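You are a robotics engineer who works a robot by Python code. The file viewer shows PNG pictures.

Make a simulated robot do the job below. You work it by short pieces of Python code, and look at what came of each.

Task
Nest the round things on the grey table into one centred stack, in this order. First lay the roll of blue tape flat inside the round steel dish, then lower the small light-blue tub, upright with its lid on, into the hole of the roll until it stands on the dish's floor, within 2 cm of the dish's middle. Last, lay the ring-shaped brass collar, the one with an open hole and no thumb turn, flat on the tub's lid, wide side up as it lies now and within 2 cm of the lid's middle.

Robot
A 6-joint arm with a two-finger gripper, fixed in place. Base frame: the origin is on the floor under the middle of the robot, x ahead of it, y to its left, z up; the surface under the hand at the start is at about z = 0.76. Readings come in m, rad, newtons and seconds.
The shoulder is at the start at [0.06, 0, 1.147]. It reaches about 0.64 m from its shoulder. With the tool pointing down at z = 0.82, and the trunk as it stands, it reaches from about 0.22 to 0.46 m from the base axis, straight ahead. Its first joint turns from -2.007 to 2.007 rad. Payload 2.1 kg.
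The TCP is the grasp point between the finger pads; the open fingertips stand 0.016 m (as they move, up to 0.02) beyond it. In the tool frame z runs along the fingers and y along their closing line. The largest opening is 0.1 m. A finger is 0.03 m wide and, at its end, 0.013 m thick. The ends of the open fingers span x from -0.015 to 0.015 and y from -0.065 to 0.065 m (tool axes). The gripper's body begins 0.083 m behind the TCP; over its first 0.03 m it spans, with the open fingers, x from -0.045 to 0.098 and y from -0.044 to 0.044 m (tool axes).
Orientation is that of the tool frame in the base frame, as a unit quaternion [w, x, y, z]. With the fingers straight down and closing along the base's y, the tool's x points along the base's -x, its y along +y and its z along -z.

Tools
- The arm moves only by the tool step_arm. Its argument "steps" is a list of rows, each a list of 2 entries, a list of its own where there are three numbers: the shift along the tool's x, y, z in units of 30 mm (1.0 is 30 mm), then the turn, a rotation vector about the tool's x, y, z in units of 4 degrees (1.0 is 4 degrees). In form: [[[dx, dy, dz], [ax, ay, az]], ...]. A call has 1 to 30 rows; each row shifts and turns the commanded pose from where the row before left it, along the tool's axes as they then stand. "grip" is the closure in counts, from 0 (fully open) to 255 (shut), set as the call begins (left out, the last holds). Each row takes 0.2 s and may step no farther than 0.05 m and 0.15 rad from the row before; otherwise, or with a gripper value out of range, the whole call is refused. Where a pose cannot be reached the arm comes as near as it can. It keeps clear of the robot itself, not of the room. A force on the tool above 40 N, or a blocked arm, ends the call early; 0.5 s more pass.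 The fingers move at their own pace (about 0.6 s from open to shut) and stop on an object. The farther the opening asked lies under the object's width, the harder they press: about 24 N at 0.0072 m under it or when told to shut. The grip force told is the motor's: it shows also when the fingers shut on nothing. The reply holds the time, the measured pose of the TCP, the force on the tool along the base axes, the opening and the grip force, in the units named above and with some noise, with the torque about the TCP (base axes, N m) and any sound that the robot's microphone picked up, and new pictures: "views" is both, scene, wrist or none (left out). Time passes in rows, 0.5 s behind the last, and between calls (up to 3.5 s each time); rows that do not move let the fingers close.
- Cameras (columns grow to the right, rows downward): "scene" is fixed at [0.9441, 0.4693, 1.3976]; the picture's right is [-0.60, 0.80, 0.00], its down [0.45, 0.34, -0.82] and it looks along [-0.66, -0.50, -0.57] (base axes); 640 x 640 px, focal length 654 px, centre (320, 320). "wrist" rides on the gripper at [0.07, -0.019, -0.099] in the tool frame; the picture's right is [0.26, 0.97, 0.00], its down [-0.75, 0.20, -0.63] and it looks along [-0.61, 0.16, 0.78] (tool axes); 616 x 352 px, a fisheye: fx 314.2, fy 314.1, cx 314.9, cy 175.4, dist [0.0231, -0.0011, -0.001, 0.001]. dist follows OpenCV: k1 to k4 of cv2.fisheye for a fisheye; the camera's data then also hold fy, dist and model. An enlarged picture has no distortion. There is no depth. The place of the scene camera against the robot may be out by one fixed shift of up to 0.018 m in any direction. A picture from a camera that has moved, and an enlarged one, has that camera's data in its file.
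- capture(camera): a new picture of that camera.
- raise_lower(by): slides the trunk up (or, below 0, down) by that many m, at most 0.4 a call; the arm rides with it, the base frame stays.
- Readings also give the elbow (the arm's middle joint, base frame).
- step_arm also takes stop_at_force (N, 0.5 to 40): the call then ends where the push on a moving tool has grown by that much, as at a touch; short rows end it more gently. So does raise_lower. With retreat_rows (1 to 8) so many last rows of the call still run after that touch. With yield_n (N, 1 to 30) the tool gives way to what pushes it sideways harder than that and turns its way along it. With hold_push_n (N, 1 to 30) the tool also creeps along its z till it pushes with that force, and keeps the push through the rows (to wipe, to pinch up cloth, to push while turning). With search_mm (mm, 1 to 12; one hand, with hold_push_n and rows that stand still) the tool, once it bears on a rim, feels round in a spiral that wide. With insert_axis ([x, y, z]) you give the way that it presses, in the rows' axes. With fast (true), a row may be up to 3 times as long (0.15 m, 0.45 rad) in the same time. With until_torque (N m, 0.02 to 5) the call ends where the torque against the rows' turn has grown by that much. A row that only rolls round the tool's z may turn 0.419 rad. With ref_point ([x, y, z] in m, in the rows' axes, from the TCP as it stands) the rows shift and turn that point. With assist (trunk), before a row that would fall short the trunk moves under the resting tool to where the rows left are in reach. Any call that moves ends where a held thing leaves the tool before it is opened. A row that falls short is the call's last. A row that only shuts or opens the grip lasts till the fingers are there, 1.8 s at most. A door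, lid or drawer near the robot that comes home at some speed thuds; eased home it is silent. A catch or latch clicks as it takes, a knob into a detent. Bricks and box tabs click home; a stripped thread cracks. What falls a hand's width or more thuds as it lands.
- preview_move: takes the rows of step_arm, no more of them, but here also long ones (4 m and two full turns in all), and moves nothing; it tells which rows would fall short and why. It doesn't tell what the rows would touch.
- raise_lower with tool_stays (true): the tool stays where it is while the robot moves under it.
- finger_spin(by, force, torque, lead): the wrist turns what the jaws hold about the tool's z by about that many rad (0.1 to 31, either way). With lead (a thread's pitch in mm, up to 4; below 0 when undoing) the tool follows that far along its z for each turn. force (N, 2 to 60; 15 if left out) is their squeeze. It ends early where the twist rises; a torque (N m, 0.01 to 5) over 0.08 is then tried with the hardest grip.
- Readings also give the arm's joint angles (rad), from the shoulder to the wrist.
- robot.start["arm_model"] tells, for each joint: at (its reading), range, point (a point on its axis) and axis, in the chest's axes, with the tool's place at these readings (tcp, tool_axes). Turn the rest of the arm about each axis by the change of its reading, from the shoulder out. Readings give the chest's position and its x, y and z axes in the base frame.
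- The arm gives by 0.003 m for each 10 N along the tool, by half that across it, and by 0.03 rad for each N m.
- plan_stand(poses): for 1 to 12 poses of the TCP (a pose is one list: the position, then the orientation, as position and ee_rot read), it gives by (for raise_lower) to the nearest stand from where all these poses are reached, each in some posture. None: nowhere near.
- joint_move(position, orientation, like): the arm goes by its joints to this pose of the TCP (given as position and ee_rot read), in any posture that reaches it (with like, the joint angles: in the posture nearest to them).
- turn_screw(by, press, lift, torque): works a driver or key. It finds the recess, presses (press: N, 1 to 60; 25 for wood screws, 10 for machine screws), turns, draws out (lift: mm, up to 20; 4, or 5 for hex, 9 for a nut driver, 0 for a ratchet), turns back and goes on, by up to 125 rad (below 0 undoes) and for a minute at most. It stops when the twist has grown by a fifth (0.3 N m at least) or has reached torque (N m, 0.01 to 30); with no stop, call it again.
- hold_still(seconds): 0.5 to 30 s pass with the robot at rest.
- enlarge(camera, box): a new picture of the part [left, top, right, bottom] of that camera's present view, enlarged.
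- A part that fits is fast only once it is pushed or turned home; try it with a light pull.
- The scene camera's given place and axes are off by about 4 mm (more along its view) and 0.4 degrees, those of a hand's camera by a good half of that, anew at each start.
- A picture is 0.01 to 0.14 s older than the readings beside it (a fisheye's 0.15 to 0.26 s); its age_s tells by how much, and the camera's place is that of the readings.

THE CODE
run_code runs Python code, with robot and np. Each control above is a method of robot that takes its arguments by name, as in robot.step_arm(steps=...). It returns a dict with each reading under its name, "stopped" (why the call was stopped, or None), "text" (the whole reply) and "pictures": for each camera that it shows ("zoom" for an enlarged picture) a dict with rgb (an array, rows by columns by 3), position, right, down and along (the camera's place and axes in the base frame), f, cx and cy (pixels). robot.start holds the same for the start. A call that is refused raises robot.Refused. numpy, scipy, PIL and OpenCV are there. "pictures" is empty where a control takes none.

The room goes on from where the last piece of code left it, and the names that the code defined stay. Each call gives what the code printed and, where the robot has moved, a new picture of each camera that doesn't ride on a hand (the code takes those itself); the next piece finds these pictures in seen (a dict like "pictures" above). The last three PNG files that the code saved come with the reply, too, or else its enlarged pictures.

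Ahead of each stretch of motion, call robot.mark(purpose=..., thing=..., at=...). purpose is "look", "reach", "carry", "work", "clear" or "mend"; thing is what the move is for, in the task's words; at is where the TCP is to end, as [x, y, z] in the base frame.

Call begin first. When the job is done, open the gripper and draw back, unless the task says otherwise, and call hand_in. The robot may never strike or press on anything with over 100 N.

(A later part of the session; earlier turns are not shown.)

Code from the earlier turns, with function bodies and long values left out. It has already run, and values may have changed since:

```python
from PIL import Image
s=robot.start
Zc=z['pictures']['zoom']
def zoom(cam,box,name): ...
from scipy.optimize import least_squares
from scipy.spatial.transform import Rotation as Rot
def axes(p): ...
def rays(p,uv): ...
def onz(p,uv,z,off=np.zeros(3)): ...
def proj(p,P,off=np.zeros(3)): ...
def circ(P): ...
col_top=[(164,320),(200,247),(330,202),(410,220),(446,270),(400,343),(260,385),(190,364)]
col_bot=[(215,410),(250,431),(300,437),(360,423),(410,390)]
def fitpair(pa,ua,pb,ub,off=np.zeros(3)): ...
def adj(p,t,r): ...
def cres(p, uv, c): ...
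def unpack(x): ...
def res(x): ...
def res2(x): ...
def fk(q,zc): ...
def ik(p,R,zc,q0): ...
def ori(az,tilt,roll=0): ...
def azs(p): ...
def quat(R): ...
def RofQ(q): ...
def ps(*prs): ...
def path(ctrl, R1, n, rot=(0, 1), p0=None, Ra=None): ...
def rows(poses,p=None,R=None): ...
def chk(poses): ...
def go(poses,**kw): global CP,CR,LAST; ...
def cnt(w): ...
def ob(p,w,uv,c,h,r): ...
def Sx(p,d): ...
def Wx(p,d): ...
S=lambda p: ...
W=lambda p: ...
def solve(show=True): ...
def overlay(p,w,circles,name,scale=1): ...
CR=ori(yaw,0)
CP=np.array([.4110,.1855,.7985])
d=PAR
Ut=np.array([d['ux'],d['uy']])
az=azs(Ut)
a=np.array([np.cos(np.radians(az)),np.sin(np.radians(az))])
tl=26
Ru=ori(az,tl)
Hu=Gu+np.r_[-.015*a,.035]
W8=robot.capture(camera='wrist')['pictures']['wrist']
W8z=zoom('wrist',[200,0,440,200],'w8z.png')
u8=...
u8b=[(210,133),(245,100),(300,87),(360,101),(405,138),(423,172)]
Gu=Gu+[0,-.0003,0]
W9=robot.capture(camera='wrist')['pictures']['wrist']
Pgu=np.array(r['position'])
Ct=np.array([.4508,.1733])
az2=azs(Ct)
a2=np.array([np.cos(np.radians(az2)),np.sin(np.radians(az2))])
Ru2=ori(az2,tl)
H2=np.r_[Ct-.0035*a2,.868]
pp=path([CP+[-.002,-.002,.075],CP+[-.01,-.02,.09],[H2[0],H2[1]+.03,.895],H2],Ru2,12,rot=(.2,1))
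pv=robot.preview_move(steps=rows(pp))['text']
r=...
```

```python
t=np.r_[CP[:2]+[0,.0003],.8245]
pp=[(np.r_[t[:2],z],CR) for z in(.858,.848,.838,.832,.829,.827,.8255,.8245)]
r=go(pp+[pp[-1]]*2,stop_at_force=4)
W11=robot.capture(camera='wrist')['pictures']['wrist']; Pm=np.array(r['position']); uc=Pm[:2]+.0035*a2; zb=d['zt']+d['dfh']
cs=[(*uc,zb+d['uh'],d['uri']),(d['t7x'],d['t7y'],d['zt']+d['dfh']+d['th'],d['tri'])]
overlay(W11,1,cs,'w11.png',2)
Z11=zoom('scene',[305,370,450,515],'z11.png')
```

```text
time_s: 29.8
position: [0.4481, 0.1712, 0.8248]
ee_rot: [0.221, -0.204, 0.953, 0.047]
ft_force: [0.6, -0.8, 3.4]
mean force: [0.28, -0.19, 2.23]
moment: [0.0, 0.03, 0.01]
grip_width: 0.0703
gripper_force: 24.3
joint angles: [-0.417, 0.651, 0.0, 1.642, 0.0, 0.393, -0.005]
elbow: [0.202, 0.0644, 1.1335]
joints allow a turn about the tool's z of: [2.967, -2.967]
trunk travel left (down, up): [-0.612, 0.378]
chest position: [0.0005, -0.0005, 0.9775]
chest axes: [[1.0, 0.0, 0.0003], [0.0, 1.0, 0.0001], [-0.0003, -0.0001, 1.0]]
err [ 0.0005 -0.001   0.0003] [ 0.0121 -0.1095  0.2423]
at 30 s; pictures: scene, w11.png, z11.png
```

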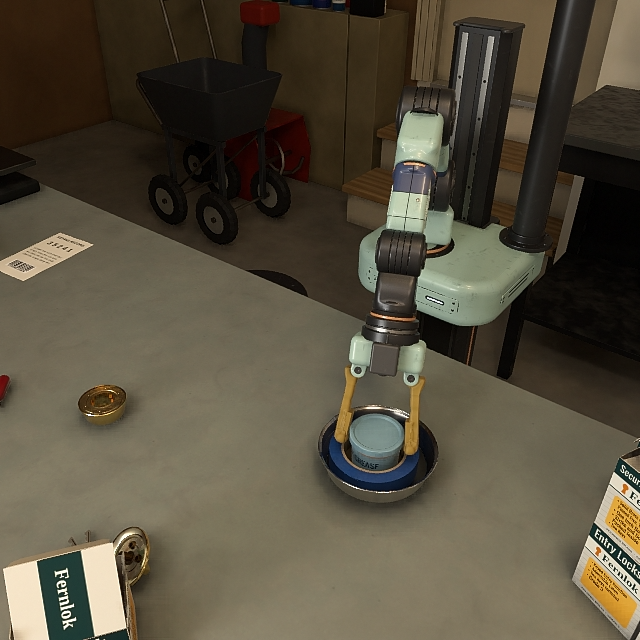

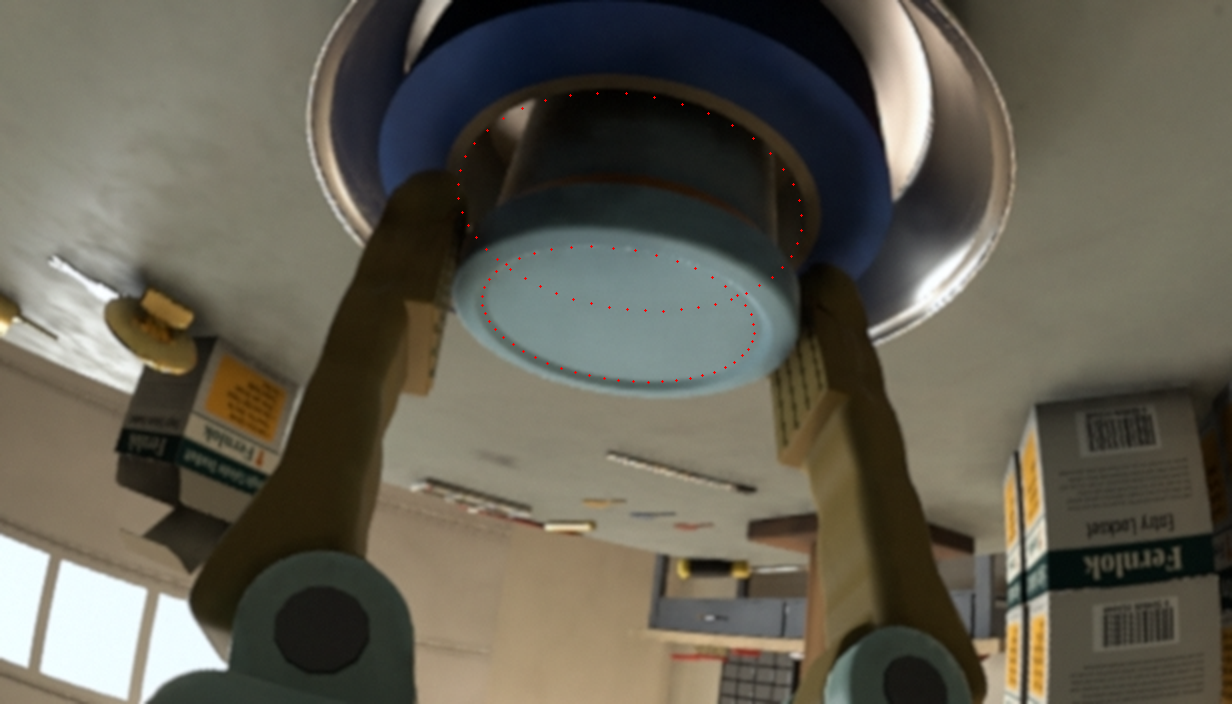

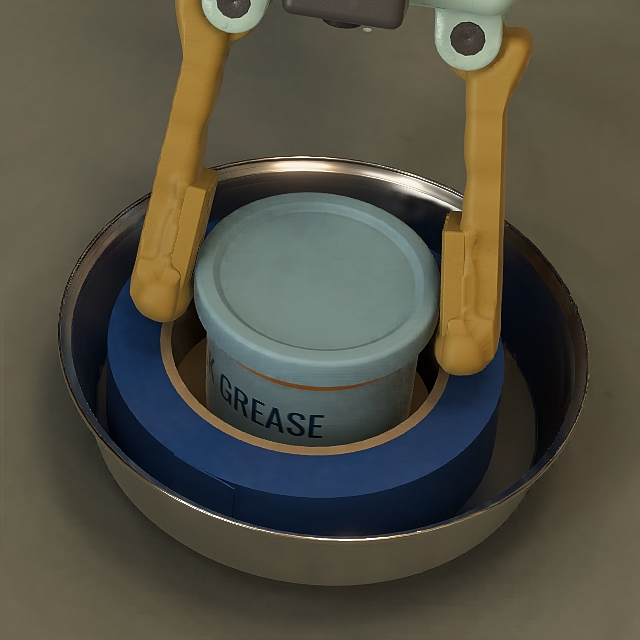

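```python
Cc=np.array([d['cx'],d['cy']]); az3=azs(Cc); a3=np.array([np.cos(np.radians(az3)),np.sin(np.radians(az3))])
def mk(tc_):
    Gc=np.r_[Cc-.001*a3,.7865]; Hc=Gc+np.r_[-.018*a3,.032]
    f=lambda p,x: ori(az2+(az3-az2)*x,tl+(tc_-tl)*min(1,x*1.15))
    pp=path([CP+np.r_[-.012*a2,.07],CP+[-.01,-.01,.085],[Hc[0]-.03,Hc[1]+.04,.89],Hc],f,17,rot=(.1,.97))
    return Gc,Hc,pp
for tc_ in(41,42,43,44):
    Gc,Hc,pp=mk(tc_); Rc=ori(az3,tc_)
    print(tc_,chk(pp),robot.preview_move(steps=rows(pp+path([Gc+np.r_[.003*a3,0]],Rc,3,p0=Hc,Ra=Rc)))['text'],ik(Gc,Rc,.9774,[.3,1,0,1,0,.5,0]))
print(np.array([p for p,R in pp]))
```

```text
41 (np.float64(0.032907216181610424), np.float64(0.07094109869404082)) every row is in reach (array([ 0.3314,  1.3876,  0.    ,  0.5042, -0.0001,  0.5341,  0.0002]), np.float64(1.2093348334791808e-09))
42 (np.float64(0.032907216181610424), np.float64(0.07161751175382824)) every row is in reach (array([ 0.3314,  1.3481,  0.    ,  0.6   , -0.0002,  0.4604,  0.0002]), np.float64(6.694457037654241e-10))
43 (np.float64(0.032907216181610424), np.float64(0.07233061377803512)) every row is in reach (array([ 0.3314,  1.3205,  0.    ,  0.6714, -0.0002,  0.3991,  0.0002]), np.float64(2.886392321215575e-08))
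44 (np.float64(0.032907216181610424), np.float64(0.07307933075081666)) every row is in reach (array([ 0.3314,  1.2991,  0.    ,  0.7302, -0.0002,  0.3442,  0.0003]), np.float64(3.5323762974317976e-10))
[[ 0.4467  0.1717  0.8304]
 [ 0.4449  0.1703  0.8434]
 [ 0.4439  0.1639  0.8626]
 [ 0.4484  0.1435  0.8797]
 [ 0.4581  0.1132  0.8876]
 [ 0.469   0.0822  0.8899]
 [ 0.4803  0.0513  0.8893]
 [ 0.4919  0.0206  0.887 ]
 [ 0.5036 -0.0099  0.8833]
 [ 0.5155 -0.0402  0.8783]
 [ 0.5276 -0.0701  0.8719]
 [ 0.5398 -0.0996  0.8639]
 [ 0.5522 -0.1283  0.8537]
 [ 0.5627 -0.1512  0.8427]
 [ 0.5706 -0.1666  0.832 ]
 [ 0.5755 -0.1751  0.8232]
 [ 0.5776 -0.1782  0.8185]]
at 30 s; pictures: scene
```

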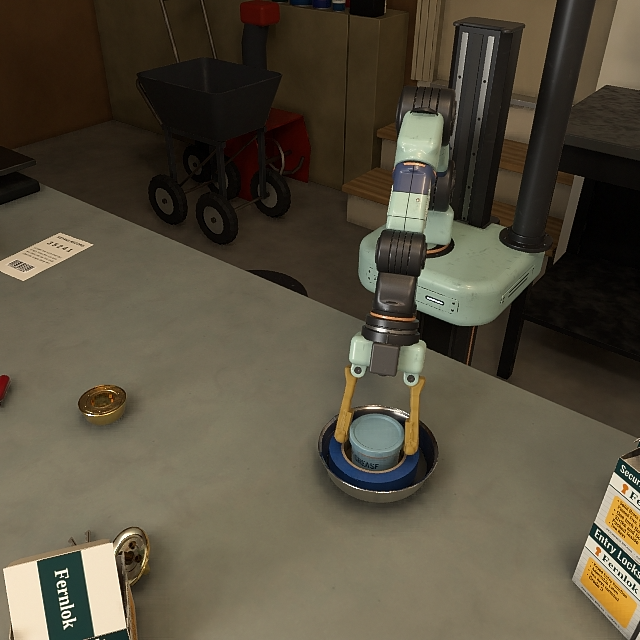

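```python
tc_=42; Rc=ori(az3,tc_); Gc=np.r_[Cc-.001*a3,.7865]; Hc=Gc+np.r_[-.018*a3,.032]
t=CP+np.r_[-.003*a2,.04]+[0,-.002,0]
robot.mark(purpose='clear',thing='small light-blue tub',at=t.tolist())
r=go([(CP,CR)]*3+path([t],CR,3),grip=22)
assert not r['stopped'] and r['grip_width']>.085
robot.mark(purpose='reach',thing='ring-shaped brass collar',at=Gc.tolist())
f=lambda p,x: ori(az2+(az3-az2)*x,tl+(tc_-tl)*min(1,x*1.15))
pp=path([CP+[.02,-.07,.025],[Hc[0]-.03,Hc[1]+.05,.875],Hc],f,14); print(chk(pp))
pv=robot.preview_move(steps=rows(pp))['text']; print(pv); assert pv.startswith('every')
r=go(pp)
W12=robot.capture(camera='wrist')['pictures']['wrist']
cs=[(d['cx'],d['cy'],d['zt']+d['ch'],d['crt']),(d['cx'],d['cy'],d['zt'],d['crb'])]
overlay(W12,1,cs,'w12.png',2)
Z12=zoom('scene',[40,270,220,450],'z12.png'); overlay(Z12,0,cs,'z12.png')
Z12d=zoom('scene',[315,385,445,515],'z12d.png')
```

```text
time_s: 31.8
position: [0.4449, 0.1715, 0.8645]
ee_rot: [0.222, -0.204, 0.952, 0.047]
ft_force: [-0.3, 1.1, -0.9]
moment: [-0.04, 0.01, -0.02]
grip_width: 0.0917
gripper_force: 0.1
joint angles: [-0.417, 0.543, 0.0, 1.616, 0.002, 0.525, -0.007]
elbow: [0.1894, 0.0577, 1.1487]
joints allow a turn about the tool's z of: [2.967, -2.967]
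trunk travel left (down, up): [-0.612, 0.378]
chest position: [0.0006, -0.0002, 0.9774]
chest axes: [[1.0, 0.0, 0.0001], [0.0, 1.0, -0.0002], [-0.0001, 0.0002, 1.0]]
err [0.     0.0025 0.    ] [ 0.0406 -0.2441  0.2602]
(np.float64(0.035433080001178105), np.float64(0.07527470072432074))
every row is in reach
time_s: 35.1
position: [0.5767, -0.1773, 0.8182]
ee_rot: [0.354, 0.154, 0.921, -0.058]
ft_force: [-0.1, 0.0, -1.3]
moment: [-0.02, -0.01, -0.02]
grip_width: 0.0917
gripper_force: 0.0
joint angles: [0.335, 1.098, 0.0, 0.969, 0.016, 0.342, -0.017]
elbow: [0.2585, -0.0703, 1.0508]
joints allow a turn about the tool's z of: [2.967, -2.967]
trunk travel left (down, up): [-0.612, 0.378]
chest position: [0.0007, -0.0003, 0.9774]
chest axes: [[1.0, 0.0, 0.0], [0.0, 1.0, -0.0001], [0.0, 0.0001, 1.0]]
err [-0.0009  0.0009 -0.0003] [ 0.1095 -0.0683  0.0603]
at 35 s; pictures: scene, w12.png, z12.png, z12d.png
```

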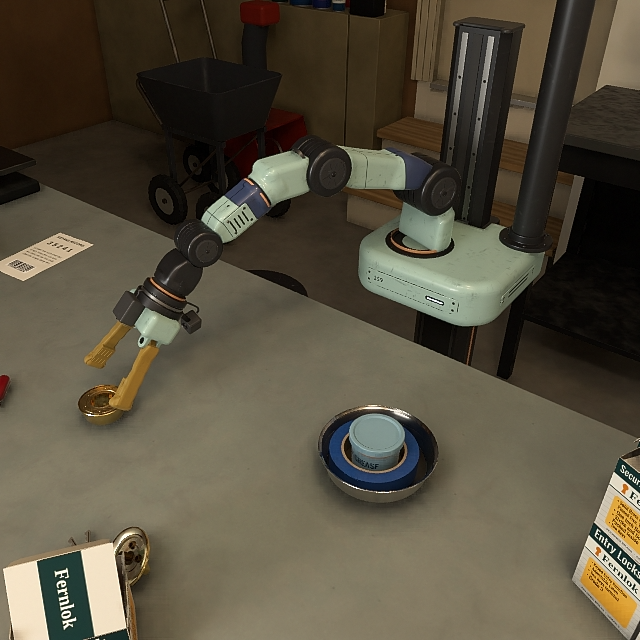

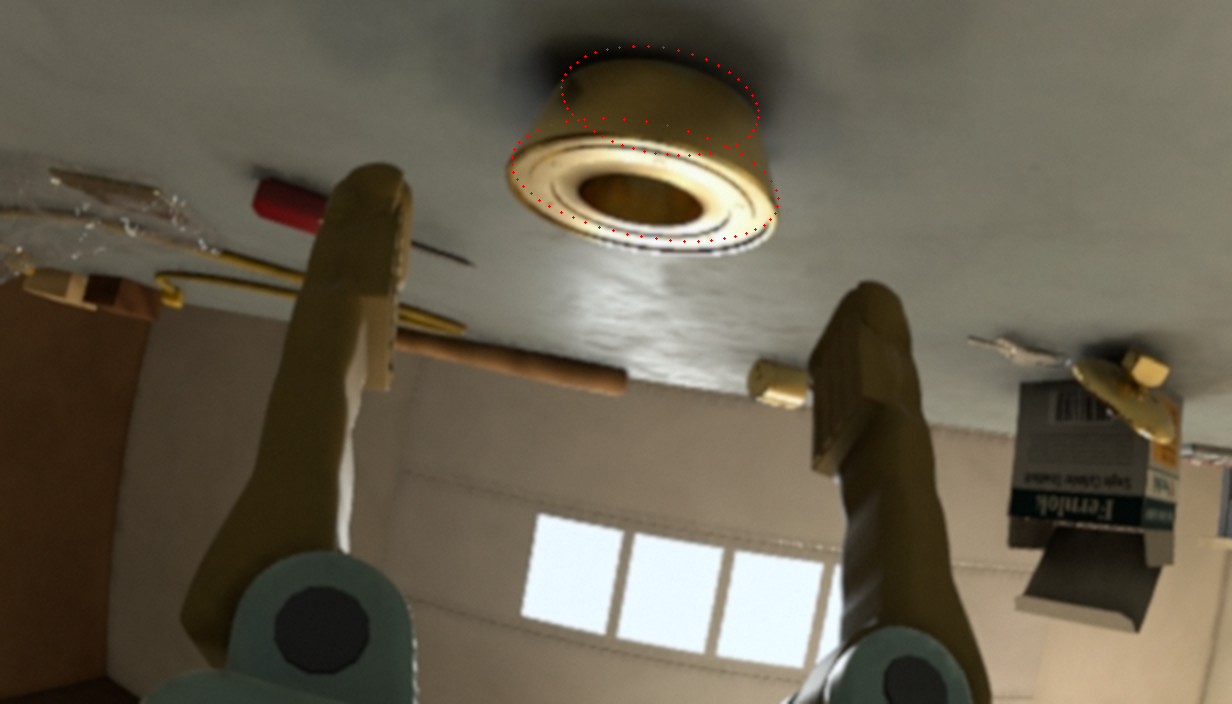

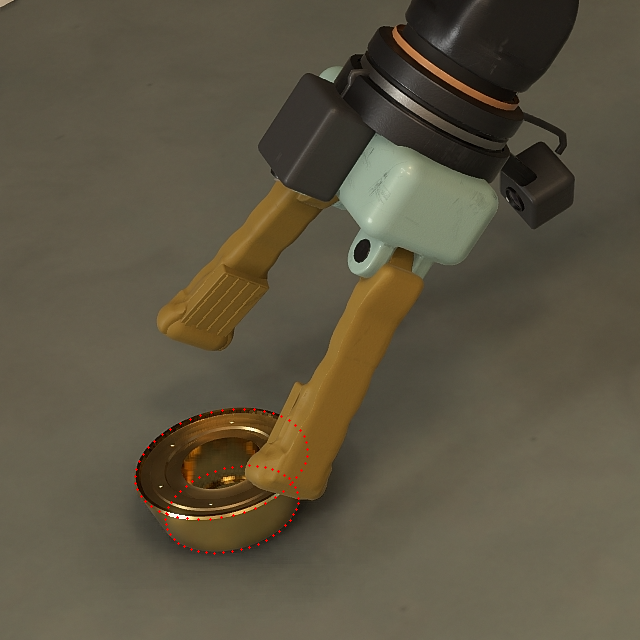

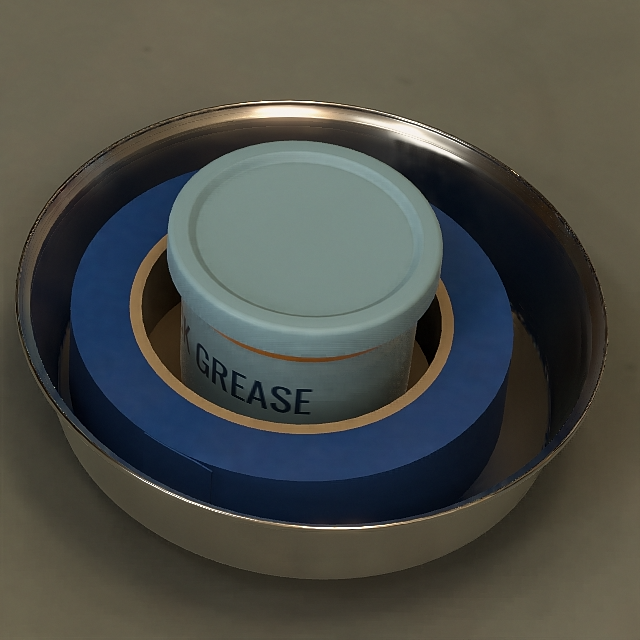

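```python
W12z=zoom('wrist',[240,0,400,160],'w12z.png')
print(circ(onz(S(Z12d),[(196,232),(215,187),(260,164),(300,161),(360,175),(398,203),(412,245),(390,290),(350,311),(305,316),(245,302),(208,270)],d['zt']+d['dfh']+d['uh'])))
```

```text
[0.4506 0.1732 0.0274 0.0003]
at 35 s; pictures: w12z.png
```

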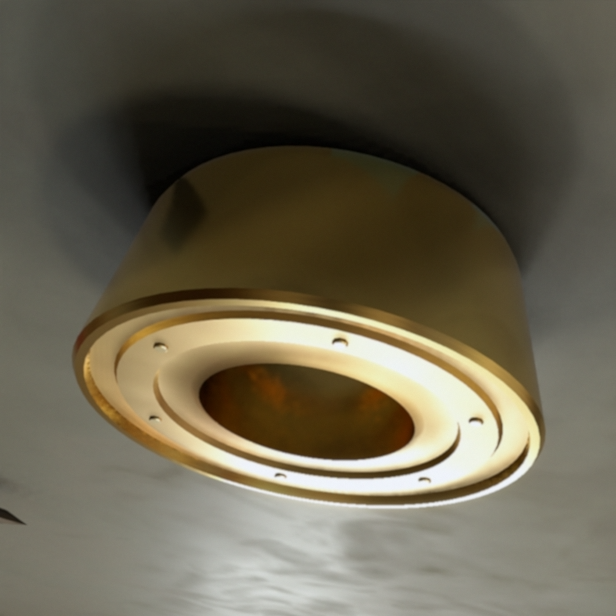

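```python
c12=[(73,362),(100,323),(160,300),(230,295),(320,303),(420,332),(500,379),(545,440),(515,481),(460,501),(390,507),(290,499),(180,466),(105,418)]
c12b=[(160,198),(195,167),(250,149),(300,145),(370,155),(440,181),(495,225)]
def ff(x,ws=1):
    return np.r_[cres(W(W12z),c12,[x[0],x[1],x[2]+x[3],x[4]]),cres(W(W12z),c12b,[x[0],x[1],x[2],x[5]]),ws*cres(S(Zc),col_top,[x[0],x[1],x[2]+x[3],x[4]]),ws*cres(S(Zc),col_bot,[x[0],x[1],x[2],x[5]]),(x[4]-.0324)/.0001]
for ws in(0,.3,1):
    o=least_squares(ff,[d['cx'],d['cy'],.76,.024,.0324,.0254],x_scale=.001,args=(ws,)); print(ws,o.x,np.sqrt(np.mean(o.fun**2)))
```

```text
0 [ 0.5939 -0.184   0.7635  0.0235  0.0324  0.0261] 0.9194739401947001
0.3 [ 0.5967 -0.1845  0.7619  0.0239  0.0329  0.0267] 1.9691964306328351
1 [ 0.5972 -0.1841  0.7618  0.0235  0.0328  0.0271] 4.414959770886093
at 35 s; pictures: none, as the robot has not moved
```

```python
Cc=np.array([.5957,-.1843]); Gc=np.r_[Cc-.001*a3+[.0005,-.0006],.791]
robot.mark(purpose='reach',thing='ring-shaped brass collar',at=Gc.tolist())
r=go(path([Gc+[0,0,.008],Gc],Rc,5),stop_at_force=6)
assert not r['stopped']
r=go([(CP,CR)],grip=cnt(.054))
Pgc=np.array(r['position'])
W13=robot.capture(camera='wrist')['pictures']['wrist']
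cs=[(*Cc,.786,d['crt']),(*Cc,.762,.026)]
overlay(W13,1,cs,'w13.png',2)
Z13=zoom('scene',[50,320,180,450],'z13.png')
W13z=zoom('wrist',[200,20,430,200],'w13z.png')
```

```text
time_s: 37.0
position: [0.5948, -0.1854, 0.7894]
ee_rot: [0.355, 0.153, 0.92, -0.059]
ft_force: [0.3, -0.5, 0.0]
moment: [-0.01, 0.02, 0.0]
grip_width: 0.0917
gripper_force: 0.0
joint angles: [0.335, 1.342, 0.0, 0.595, 0.009, 0.469, -0.012]
elbow: [0.2671, -0.0723, 0.997]
joints allow a turn about the tool's z of: [2.967, -2.967]
trunk travel left (down, up): [-0.612, 0.378]
chest position: [0.0007, -0.0003, 0.9774]
chest axes: [[1.0, 0.0, 0.0], [0.0, 1.0, -0.0001], [0.0, 0.0001, 1.0]]
err [-0.0005 -0.0008 -0.0016] [-0.061  -0.19    0.1145]
time_s: 37.8
position: [0.5948, -0.1854, 0.7893]
ee_rot: [0.355, 0.153, 0.92, -0.059]
ft_force: [-0.7, -0.9, -0.1]
mean force: [0.18, -0.11, -0.21]
moment: [-0.01, -0.03, -0.02]
grip_width: 0.0633
gripper_force: 20.3
joint angles: [0.335, 1.344, 0.0, 0.595, 0.009, 0.469, -0.01]
elbow: [0.2705, -0.0742, 0.9941]
joints allow a turn about the tool's z of: [2.967, -2.967]
trunk travel left (down, up): [-0.612, 0.378]
chest position: [0.0007, -0.0004, 0.9774]
chest axes: [[1.0, 0.0, 0.0], [0.0, 1.0, 0.0], [0.0, 0.0, 1.0]]
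err [-0.0005 -0.0008 -0.0017] [-0.061  -0.19    0.1145]
at 38 s; pictures: scene, w13.png, z13.png, w13z.png
```

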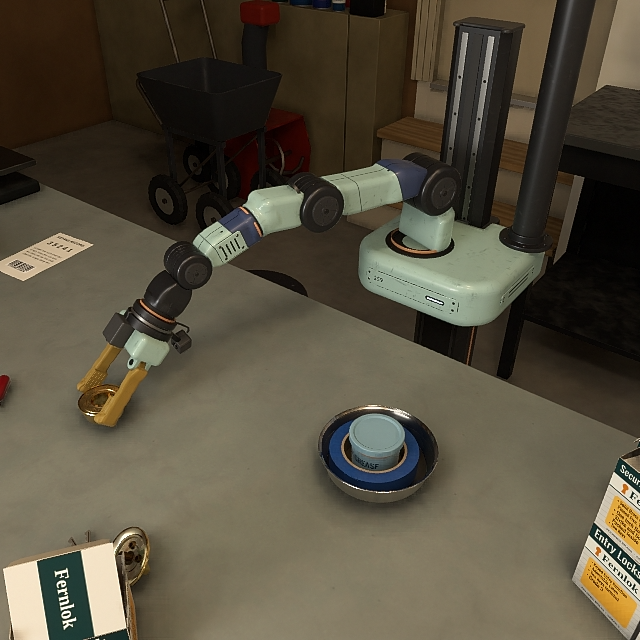

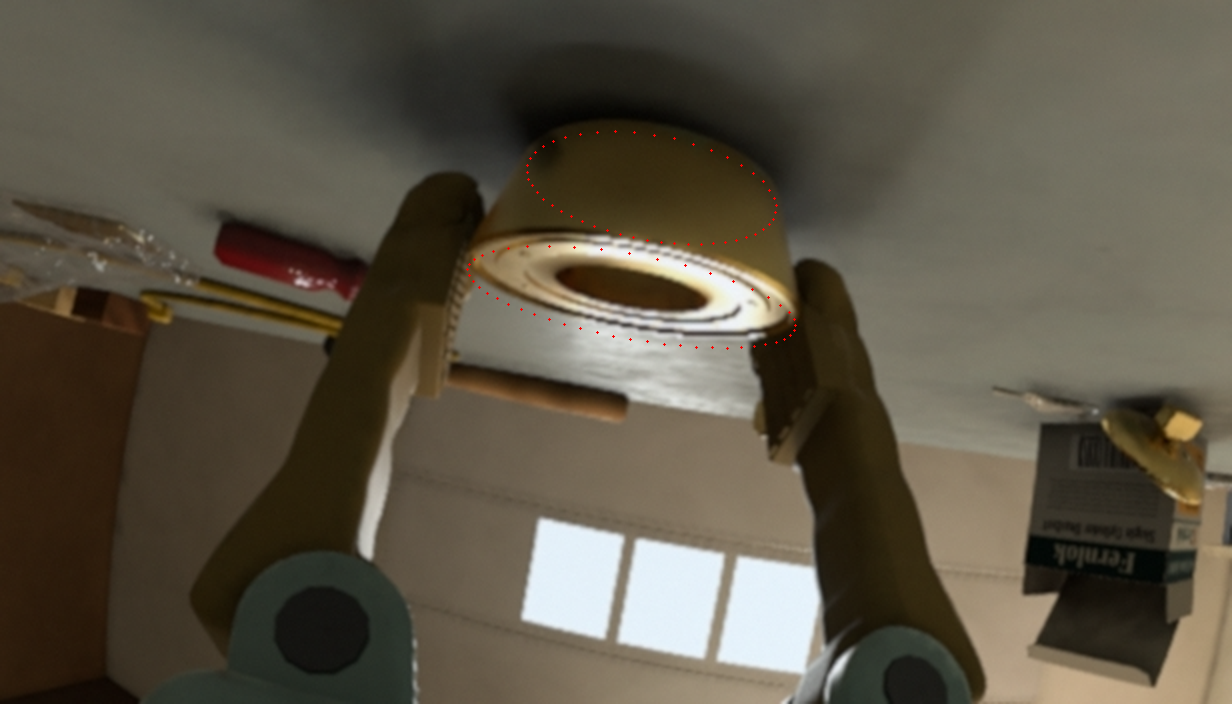

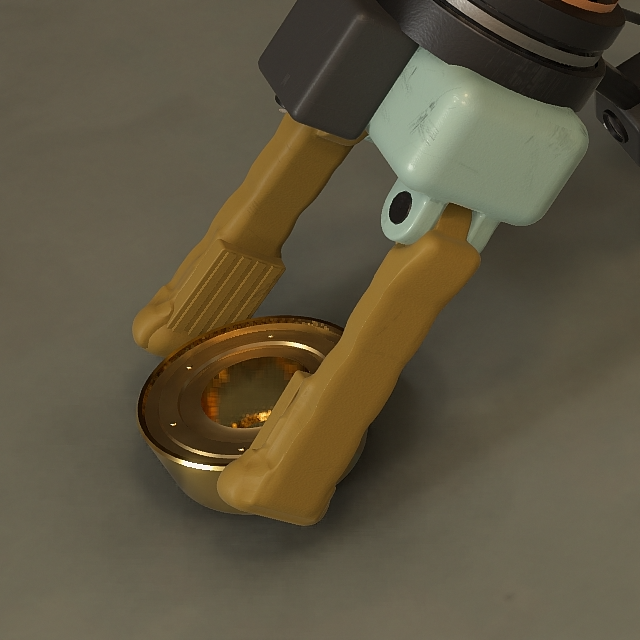

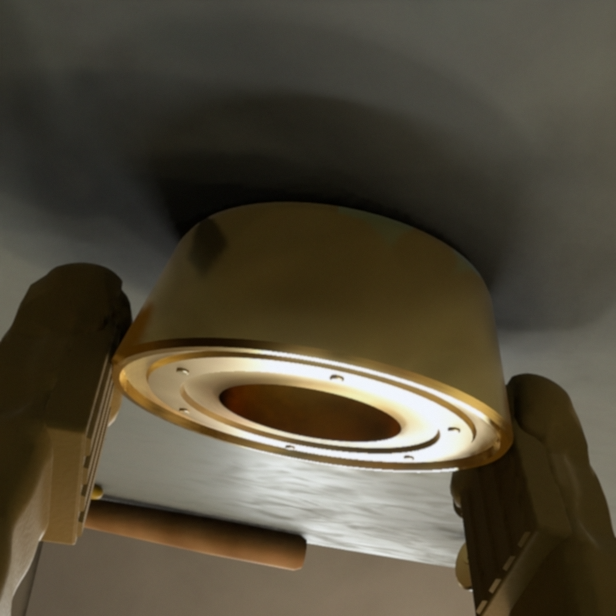

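```python
c13=[(113,368),(135,351),(200,344),(280,352),(360,369),(440,394),(500,424),(505,450),(460,469),(400,471),(310,460),(220,438),(150,410)]
c13b=[(190,230),(225,209),(280,201),(350,207),(420,230),(470,262)]
o=least_squares(lambda x: np.r_[cres(W(W13z),c13,[x[0],x[1],x[2]+x[3],.0326]),cres(W(W13z),c13b,[x[0],x[1],x[2],x[4]])],[*Cc,.76,.024,.026],x_scale=.001)
print(o.x,np.sqrt(np.mean(o.fun**2)),o.x[:3]-Pgc)
print(circ(onz(S(Z13),[(138,410),(160,365),(215,329),(280,316),(330,323),(155,447),(200,467)],.7825)))
Lc=np.array([.4508,.1730])
def mk2(aze):
    f=lambda p,x: ori(az3+(aze-az3)*x,tc_)
    return path([CP+[-.003,0,.09],CP+[-.04,.03,.125],[Lc[0]+.02,Lc[1]-.06,.915],[*Lc,.874]],f,19,rot=(.1,1))
for aze in(az3,0,10,az2):
    pp=mk2(aze); q=np.array(LAST['joint angles']); Q=[]
    for p,R in pp+[(np.r_[Lc,.853],pp[-1][1])]:
        q,e_=ik(p,R,.9774,q); Q.append(q)
    Q=np.array(Q); print(round(aze),chk(pp),Q[-2],Q[-1],np.abs(np.diff(Q,axis=0)).max(0),robot.preview_move(steps=rows(pp+[(np.r_[Lc,.853],pp[-1][1])]))['text'])
```

```text
[ 0.5967 -0.1848  0.7593  0.0244  0.0264] 1.7789632858957773 [ 0.0019  0.0006 -0.03  ]
[ 0.595  -0.1848  0.0325  0.0002]
-19 (np.float64(0.030763939700260826), np.float64(0.0)) [-0.7208  0.6447  0.      1.5674 -0.9712  0.7809  1.7206] [-0.7208  0.6947  0.      1.5915 -1.037   0.741   1.8113] [0.0993 0.1457 0.     0.188  0.16   0.0629 0.2141] every row is in reach
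0 (np.float64(0.030763939700260833), np.float64(0.025208956587589978)) [-0.6177  0.5035  0.      1.8254 -1.1691  0.4345  1.6185] [-0.6176  0.5612  0.      1.8486 -1.3407  0.4092  1.8064] [0.0936 0.1465 0.     0.1894 0.1716 0.0519 0.2026] every row is in reach
10 (np.float64(0.030763939700260826), np.float64(0.038478766826842606)) [-0.5403  0.459   0.      1.9043 -1.2603  0.254   1.528 ] [-0.5402  0.5195  0.      1.9276 -1.5893  0.2416  1.8671] [0.0878 0.1463 0.     0.1891 0.329  0.0523 0.3391] every row is in reach
24 (np.float64(0.030763939700260826), np.float64(0.056943522581254104)) [-0.4166  0.4358  0.      1.9446  0.0181  0.0281 -0.0187] [-0.4166  0.4978  0.      1.9679 -0.0089 -0.0572  0.0083] [0.0772 0.1454 0.     0.1874 0.0692 0.0853 0.0904] every row is in reach
at 38 s; pictures: scene
```

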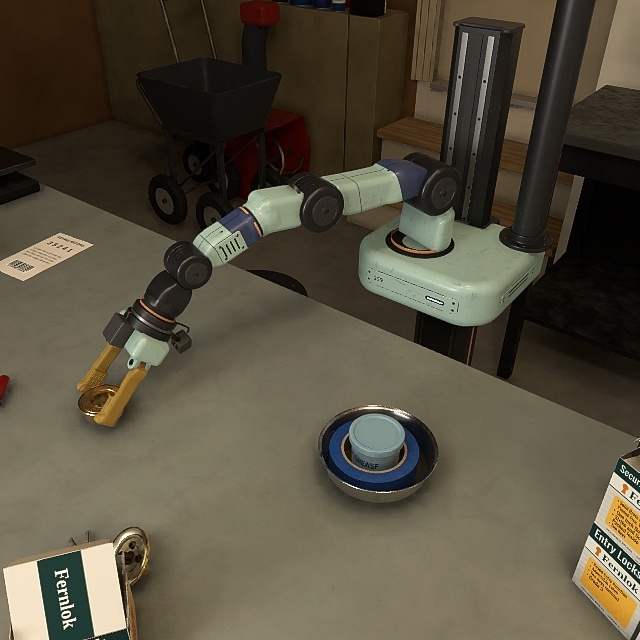

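```python
H3=np.r_[Lc-.001*a3,.871]
pp=path([CP+[-.003,0,.085],CP+[-.04,.03,.11],[Lc[0]+.02,Lc[1]-.06,.90],H3],Rc,18)
pv=robot.preview_move(steps=rows(pp))['text']; assert pv.startswith('every')
robot.mark(purpose='carry',thing='ring-shaped brass collar',at=[float(H3[0]),float(H3[1]),.854])
r=go(pp)
Pm=np.array(r['position']); cc=Pm[:2]+.001*a3; zl=d['zt']+d['dfh']+d['uh']
cs=[(*cc,Pm[2]-.006,d['crt']),(*cc,Pm[2]-.03,.026),(*Lc,zl,d['uri'])]
W14z=zoom('wrist',[200,0,430,200],'w14z.png')
Z14=zoom('scene',[315,350,445,480],'z14.png'); overlay(Z14,0,cs,'z14o.png')
```

```text
time_s: 41.7
position: [0.4488, 0.1742, 0.872]
ee_rot: [0.354, 0.152, 0.921, -0.058]
ft_force: [0.4, 1.0, -0.9]
moment: [0.0, -0.01, 0.03]
grip_width: 0.0633
gripper_force: 20.8
joint angles: [-0.726, 0.648, 0.0, 1.578, -0.984, 0.775, 1.742]
elbow: [0.1752, 0.1052, 1.1365]
joints allow a turn about the tool's z of: [1.222, -4.712]
trunk travel left (down, up): [-0.612, 0.378]
chest position: [0.0008, -0.0001, 0.9774]
chest axes: [[1.0, 0.0, -0.0001], [0.0, 1.0, -0.0004], [0.0001, 0.0004, 1.0]]
err [-0.0011  0.0009  0.001 ] [ 0.0285 -0.0548  0.2714]
at 42 s; pictures: scene, w14z.png, z14.png, z14o.png
```

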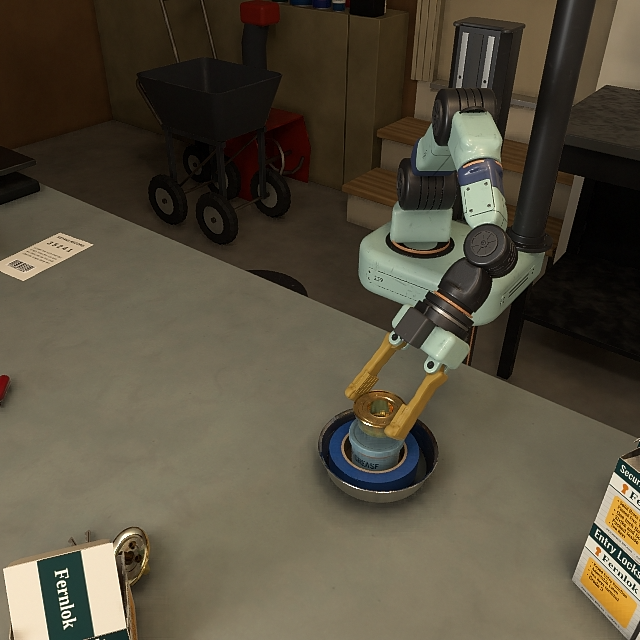

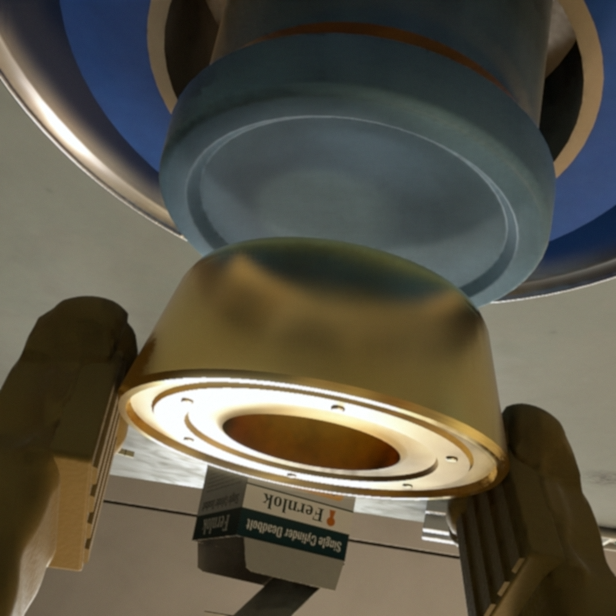

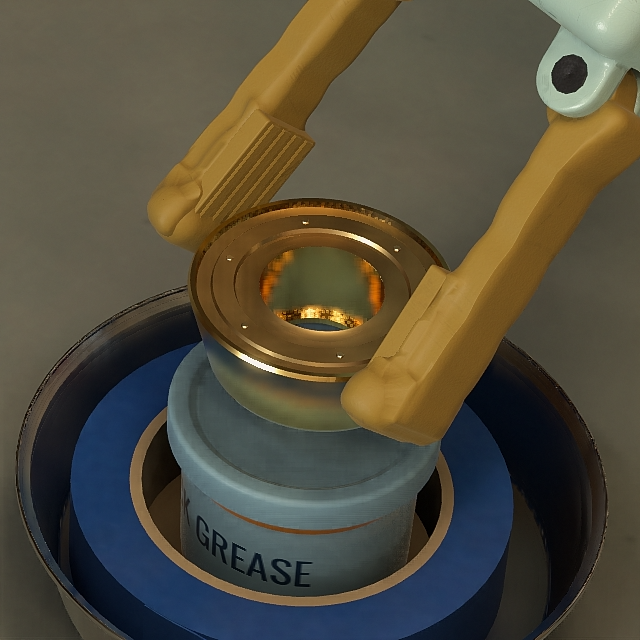

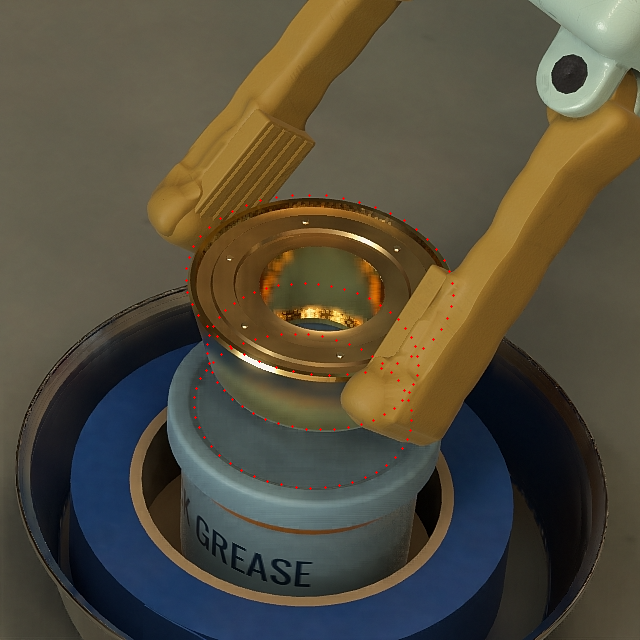

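```python
def cres3(p,uv,c,R,r):
    a=np.linspace(0,2*np.pi,1440,endpoint=False); q=proj(p,c+r*np.c_[np.cos(a),np.sin(a),0*a]@R.T); uv=np.array(uv,float)
    i=np.argmin(((uv[:,None]-q[None])**2).sum(2),1); t=q[(i+1)%1440]-q[i-1]; t/=np.linalg.norm(t,axis=1)[:,None]; dd=uv-q[i]; return dd[:,0]*t[:,1]-dd[:,1]*t[:,0]
wl=[(201,185),(212,152),(250,128),(315,117),(390,127),(450,153),(490,187),(506,230),(492,266),(470,283),(218,233)]
sl=[(196,404),(208,442),(245,474),(305,488),(350,483),(390,462)]
wdots=[(187,402),(338,409),(452,460),(407,487),(291,476),(188,440)]
sdots=[(305,223),(396,250),None,(339,356),(244,326),(230,258)]
def tri(a,ua,b,ub):
    A=np.zeros((3,3));bb=np.zeros(3)
    for p,u in((a,ua),(b,ub)):
        v=rays(p,[u])[0]; Mx=np.eye(3)-np.outer(v,v); A+=Mx; bb+=Mx@p['position']
    X=np.linalg.solve(A,bb); return X,np.linalg.norm(proj(a,X)[0]-ua)
wt=[(119,402),(140,383),(200,373),(280,380),(360,396),(440,422),(498,452),(504,478),(460,496),(400,498),(310,488),(220,467),(150,437)]
wb=[(195,265),(230,245),(290,236),(350,242),(420,265),(468,298)]
st=[(189,285),(205,243),(250,210),(315,199),(380,209),(430,244),(205,331),(250,365),(310,380)]
def ff(x):
    R=Rot.from_rotvec([x[3],x[4],0]).as_matrix(); c=x[:3]; ws=adj(W(W14z),x[9:12],np.zeros(3))
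    return np.r_[cres3(ws,wt,c+R@[0,0,.024],R,.0325),cres3(ws,wb,c,R,x[8]),cres3(S(Z14),st,c+R@[0,0,.024],R,.0325),cres3(S(Z14),[(215,378),(245,412),(300,430),(345,429)],c,R,x[8]),
      cres3(ws,wl,x[5:8],np.eye(3),.0273),cres3(S(Z14),sl,x[5:8],np.eye(3),.0273),x[9:12]/.0007]
o=least_squares(ff,np.r_[cc,.842,0,0,Lc,zl,.026,0,0,0],x_scale=.001,diff_step=None); x=o.x
print('collar',x[:3],'tilt',np.degrees(x[3:5]),'lid',x[5:8],'rb',x[8],'camshift',x[9:],'rms',np.sqrt(np.mean(o.fun**2)),'need',x[5:8]-x[:3])
```

```text
collar [0.4488 0.1738 0.8399] tilt [0.3885 0.6626] lid [0.4491 0.1732 0.8221] rb 0.02556311964804761 camshift [ 0.0005 -0.0003 -0.0016] rms 1.5648183788166234 need [ 0.0003 -0.0007 -0.0178]
at 42 s; pictures: none, as the robot has not moved
```

```python
t=CP+[0,-.0008,0]
pp=[(t+[0,0,-z],CR) for z in(.005,.010,.0135,.0155,.017,.0182)]
r=go(pp+[pp[-1]]*3,stop_at_force=4)
W15z=zoom('wrist',[200,0,430,200],'w15z.png')
Z15=zoom('scene',[315,360,445,490],'z15.png')
```

```text
time_s: 43.4
position: [0.4482, 0.1731, 0.8567]
ee_rot: [0.355, 0.154, 0.92, -0.058]
ft_force: [-0.1, -0.9, 1.0]
moment: [0.05, -0.05, 0.02]
grip_width: 0.0633
gripper_force: 21.1
joint angles: [-0.723, 0.679, 0.0, 1.6, -1.035, 0.744, 1.808]
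elbow: [0.1785, 0.1051, 1.1306]
joints allow a turn about the tool's z of: [1.222, -4.712]
trunk travel left (down, up): [-0.613, 0.377]
chest position: [0.0007, -0.0002, 0.9773]
chest axes: [[1.0, -0.0001, 0.0001], [0.0001, 1.0, -0.0001], [-0.0001, 0.0001, 1.0]]
stopped in row 6: the force on the tool changed by as much as was asked; the commanded pose now lies on the row's line, as far along as the tool got
err [-0.0017  0.0006  0.0039] [ 0.0851 -0.2144  0.0495]
at 43 s; pictures: scene, w15z.png, z15.png
```

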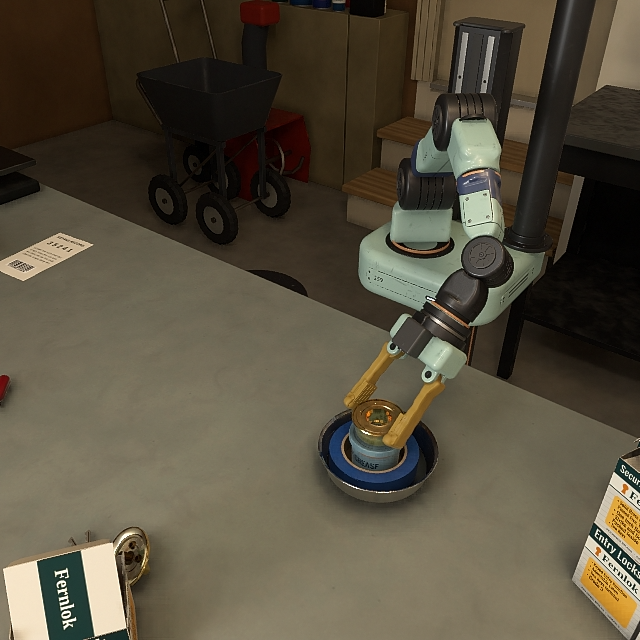

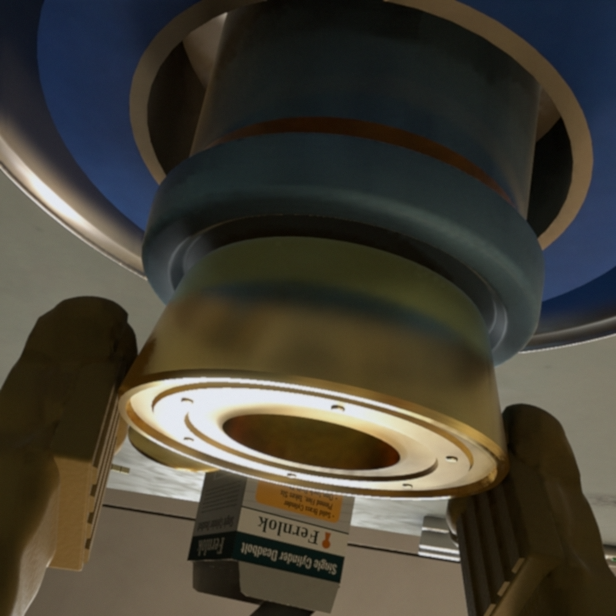

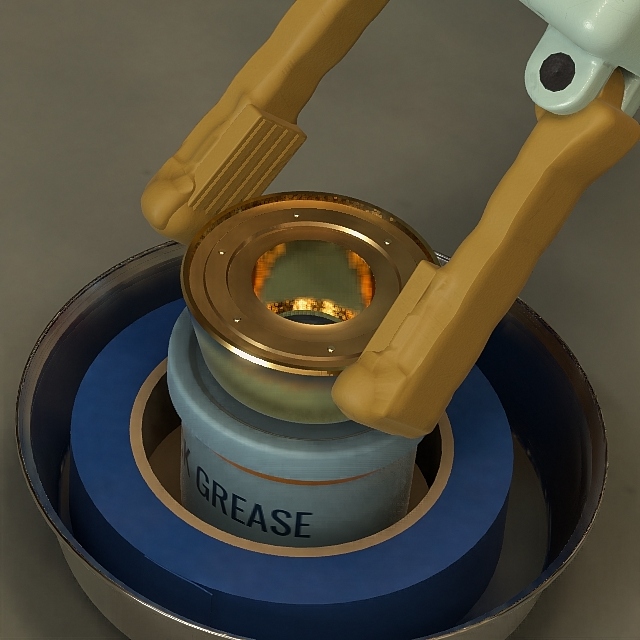

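```python
print(robot.hold_still(seconds=.5)['text'])
```

```text
time_s: 43.9
position: [0.4482, 0.1731, 0.8567]
ee_rot: [0.355, 0.154, 0.92, -0.058]
ft_force: [-0.3, -1.0, -0.7]
mean force: [0.02, 0.17, 0.49]
moment: [0.05, 0.0, 0.01]
grip_width: 0.0633
gripper_force: 20.4
joint angles: [-0.723, 0.679, 0.0, 1.6, -1.035, 0.744, 1.808]
elbow: [0.1785, 0.1051, 1.1306]
trunk travel left (down, up): [-0.613, 0.377]
chest position: [0.0007, -0.0002, 0.9774]
chest axes: [[1.0, 0.0, 0.0], [0.0, 1.0, -0.0001], [0.0, 0.0001, 1.0]]
at 44 s; pictures: scene
```

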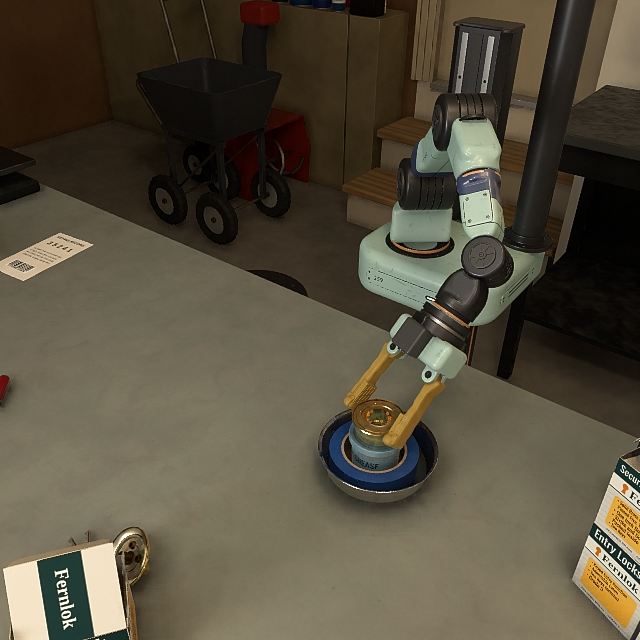

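```python
CR=Rc; t=CP+np.r_[-.04*a3,.095]
pp=[(CP,CR)]*3+path([CP+np.r_[-.008*a3,.04],t],CR,6)
pv=robot.preview_move(steps=rows(pp))['text']; print(pv); assert pv.startswith('every')
robot.mark(purpose='clear',thing='ring-shaped brass collar',at=t.tolist())
r=go(pp,grip=0)
W16z=zoom('wrist',[200,0,430,150],'w16z.png')
Z16=zoom('scene',[313,380,445,512],'z16.png')
a_=s['pictures']['scene']['rgb'].astype(int); b_=robot.capture(camera='scene')['pictures']['scene']['rgb'].astype(int)
Image.fromarray(np.clip(np.abs(a_-b_)*4,0,255).astype('uint8')).save('diff.png')
```

```text
every row is in reach
time_s: 46.8
position: [0.4108, 0.1868, 0.9507]
ee_rot: [0.355, 0.154, 0.92, -0.058]
ft_force: [-0.1, -0.4, -0.5]
moment: [-0.01, 0.02, -0.02]
grip_width: 0.0998
gripper_force: 0.1
joint angles: [-0.836, 0.426, 0.0, 1.538, -0.812, 1.012, 1.557]
elbow: [0.1398, 0.0859, 1.1637]
joints allow a turn about the tool's z of: [1.396, -4.538]
trunk travel left (down, up): [-0.613, 0.377]
chest position: [0.0008, -0.0001, 0.9774]
chest axes: [[1.0, 0.0, -0.0001], [0.0, 1.0, -0.0003], [0.0001, 0.0003, 1.0]]
err [ 0.0004  0.0007 -0.001 ] [ 0.0851 -0.2144  0.0495]
at 47 s; pictures: scene, w16z.png, z16.png, diff.png
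```

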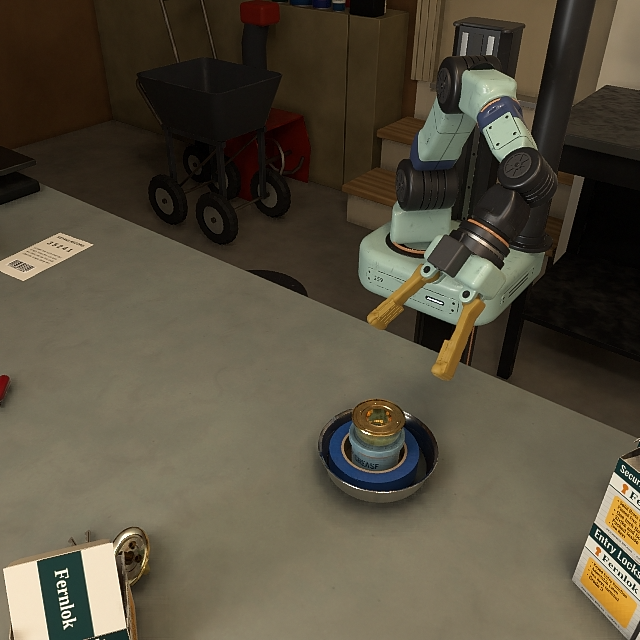

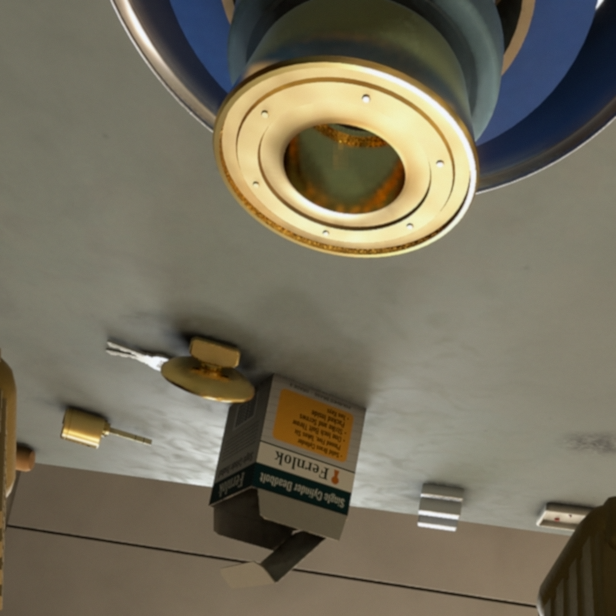

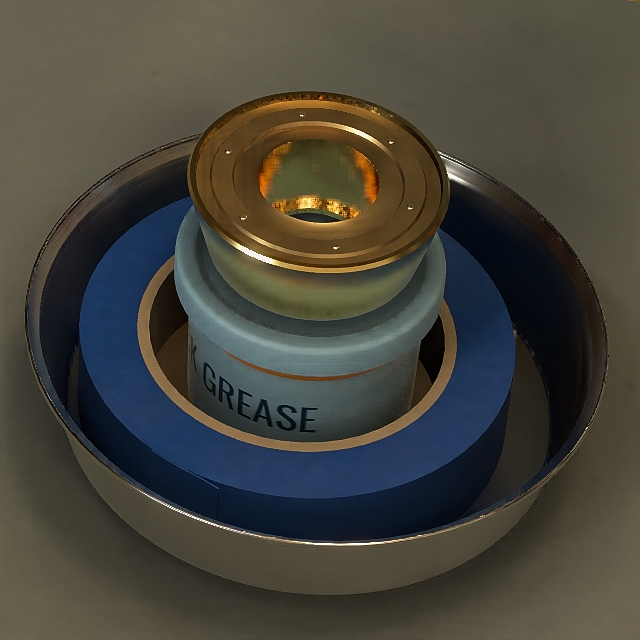

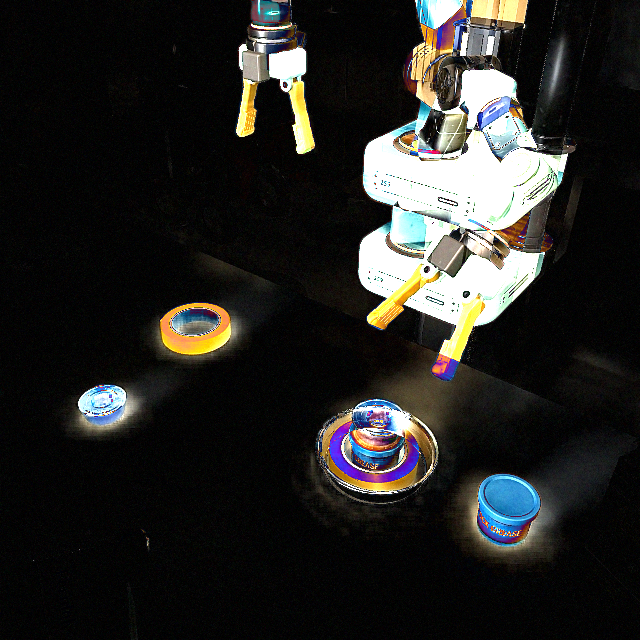

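```python
zf=d['zt']+d['dfh']
print('dish',circ(onz(S(Z16),[(25,320),(55,222),(130,160),(190,137),(480,170),(560,236),(608,360),(565,450),(470,517),(330,544),(200,521),(80,440)],d['zt']+d['dh'])))
print('tape',circ(onz(S(Z16),[(79,325),(105,255),(160,212),(470,250),(516,350),(490,425),(410,483),(315,498),(210,477),(115,415)],zf+d['th'])))
print('tub',circ(onz(S(Z16),[(178,300),(205,336),(250,361),(310,371),(370,363),(420,338)],zf+d['ush'])))
print('collar',circ(onz(S(Z16),[(188,180),(205,135),(250,103),(310,92),(380,104),(430,140),(450,190),(425,240),(370,267),(315,272),(250,255),(205,220)],zf+d['uh']+.026)))
```

```text
dish [0.4471 0.1743 0.0748 0.0005]
tape [0.4515 0.1726 0.0562 0.0004]
tub [0.4492 0.172  0.0352 0.0004]
collar [0.4494 0.1736 0.0327 0.0004]
at 47 s; pictures: none, as the robot has not moved
```

Request:
hand_in()

```text
Handed in.
```

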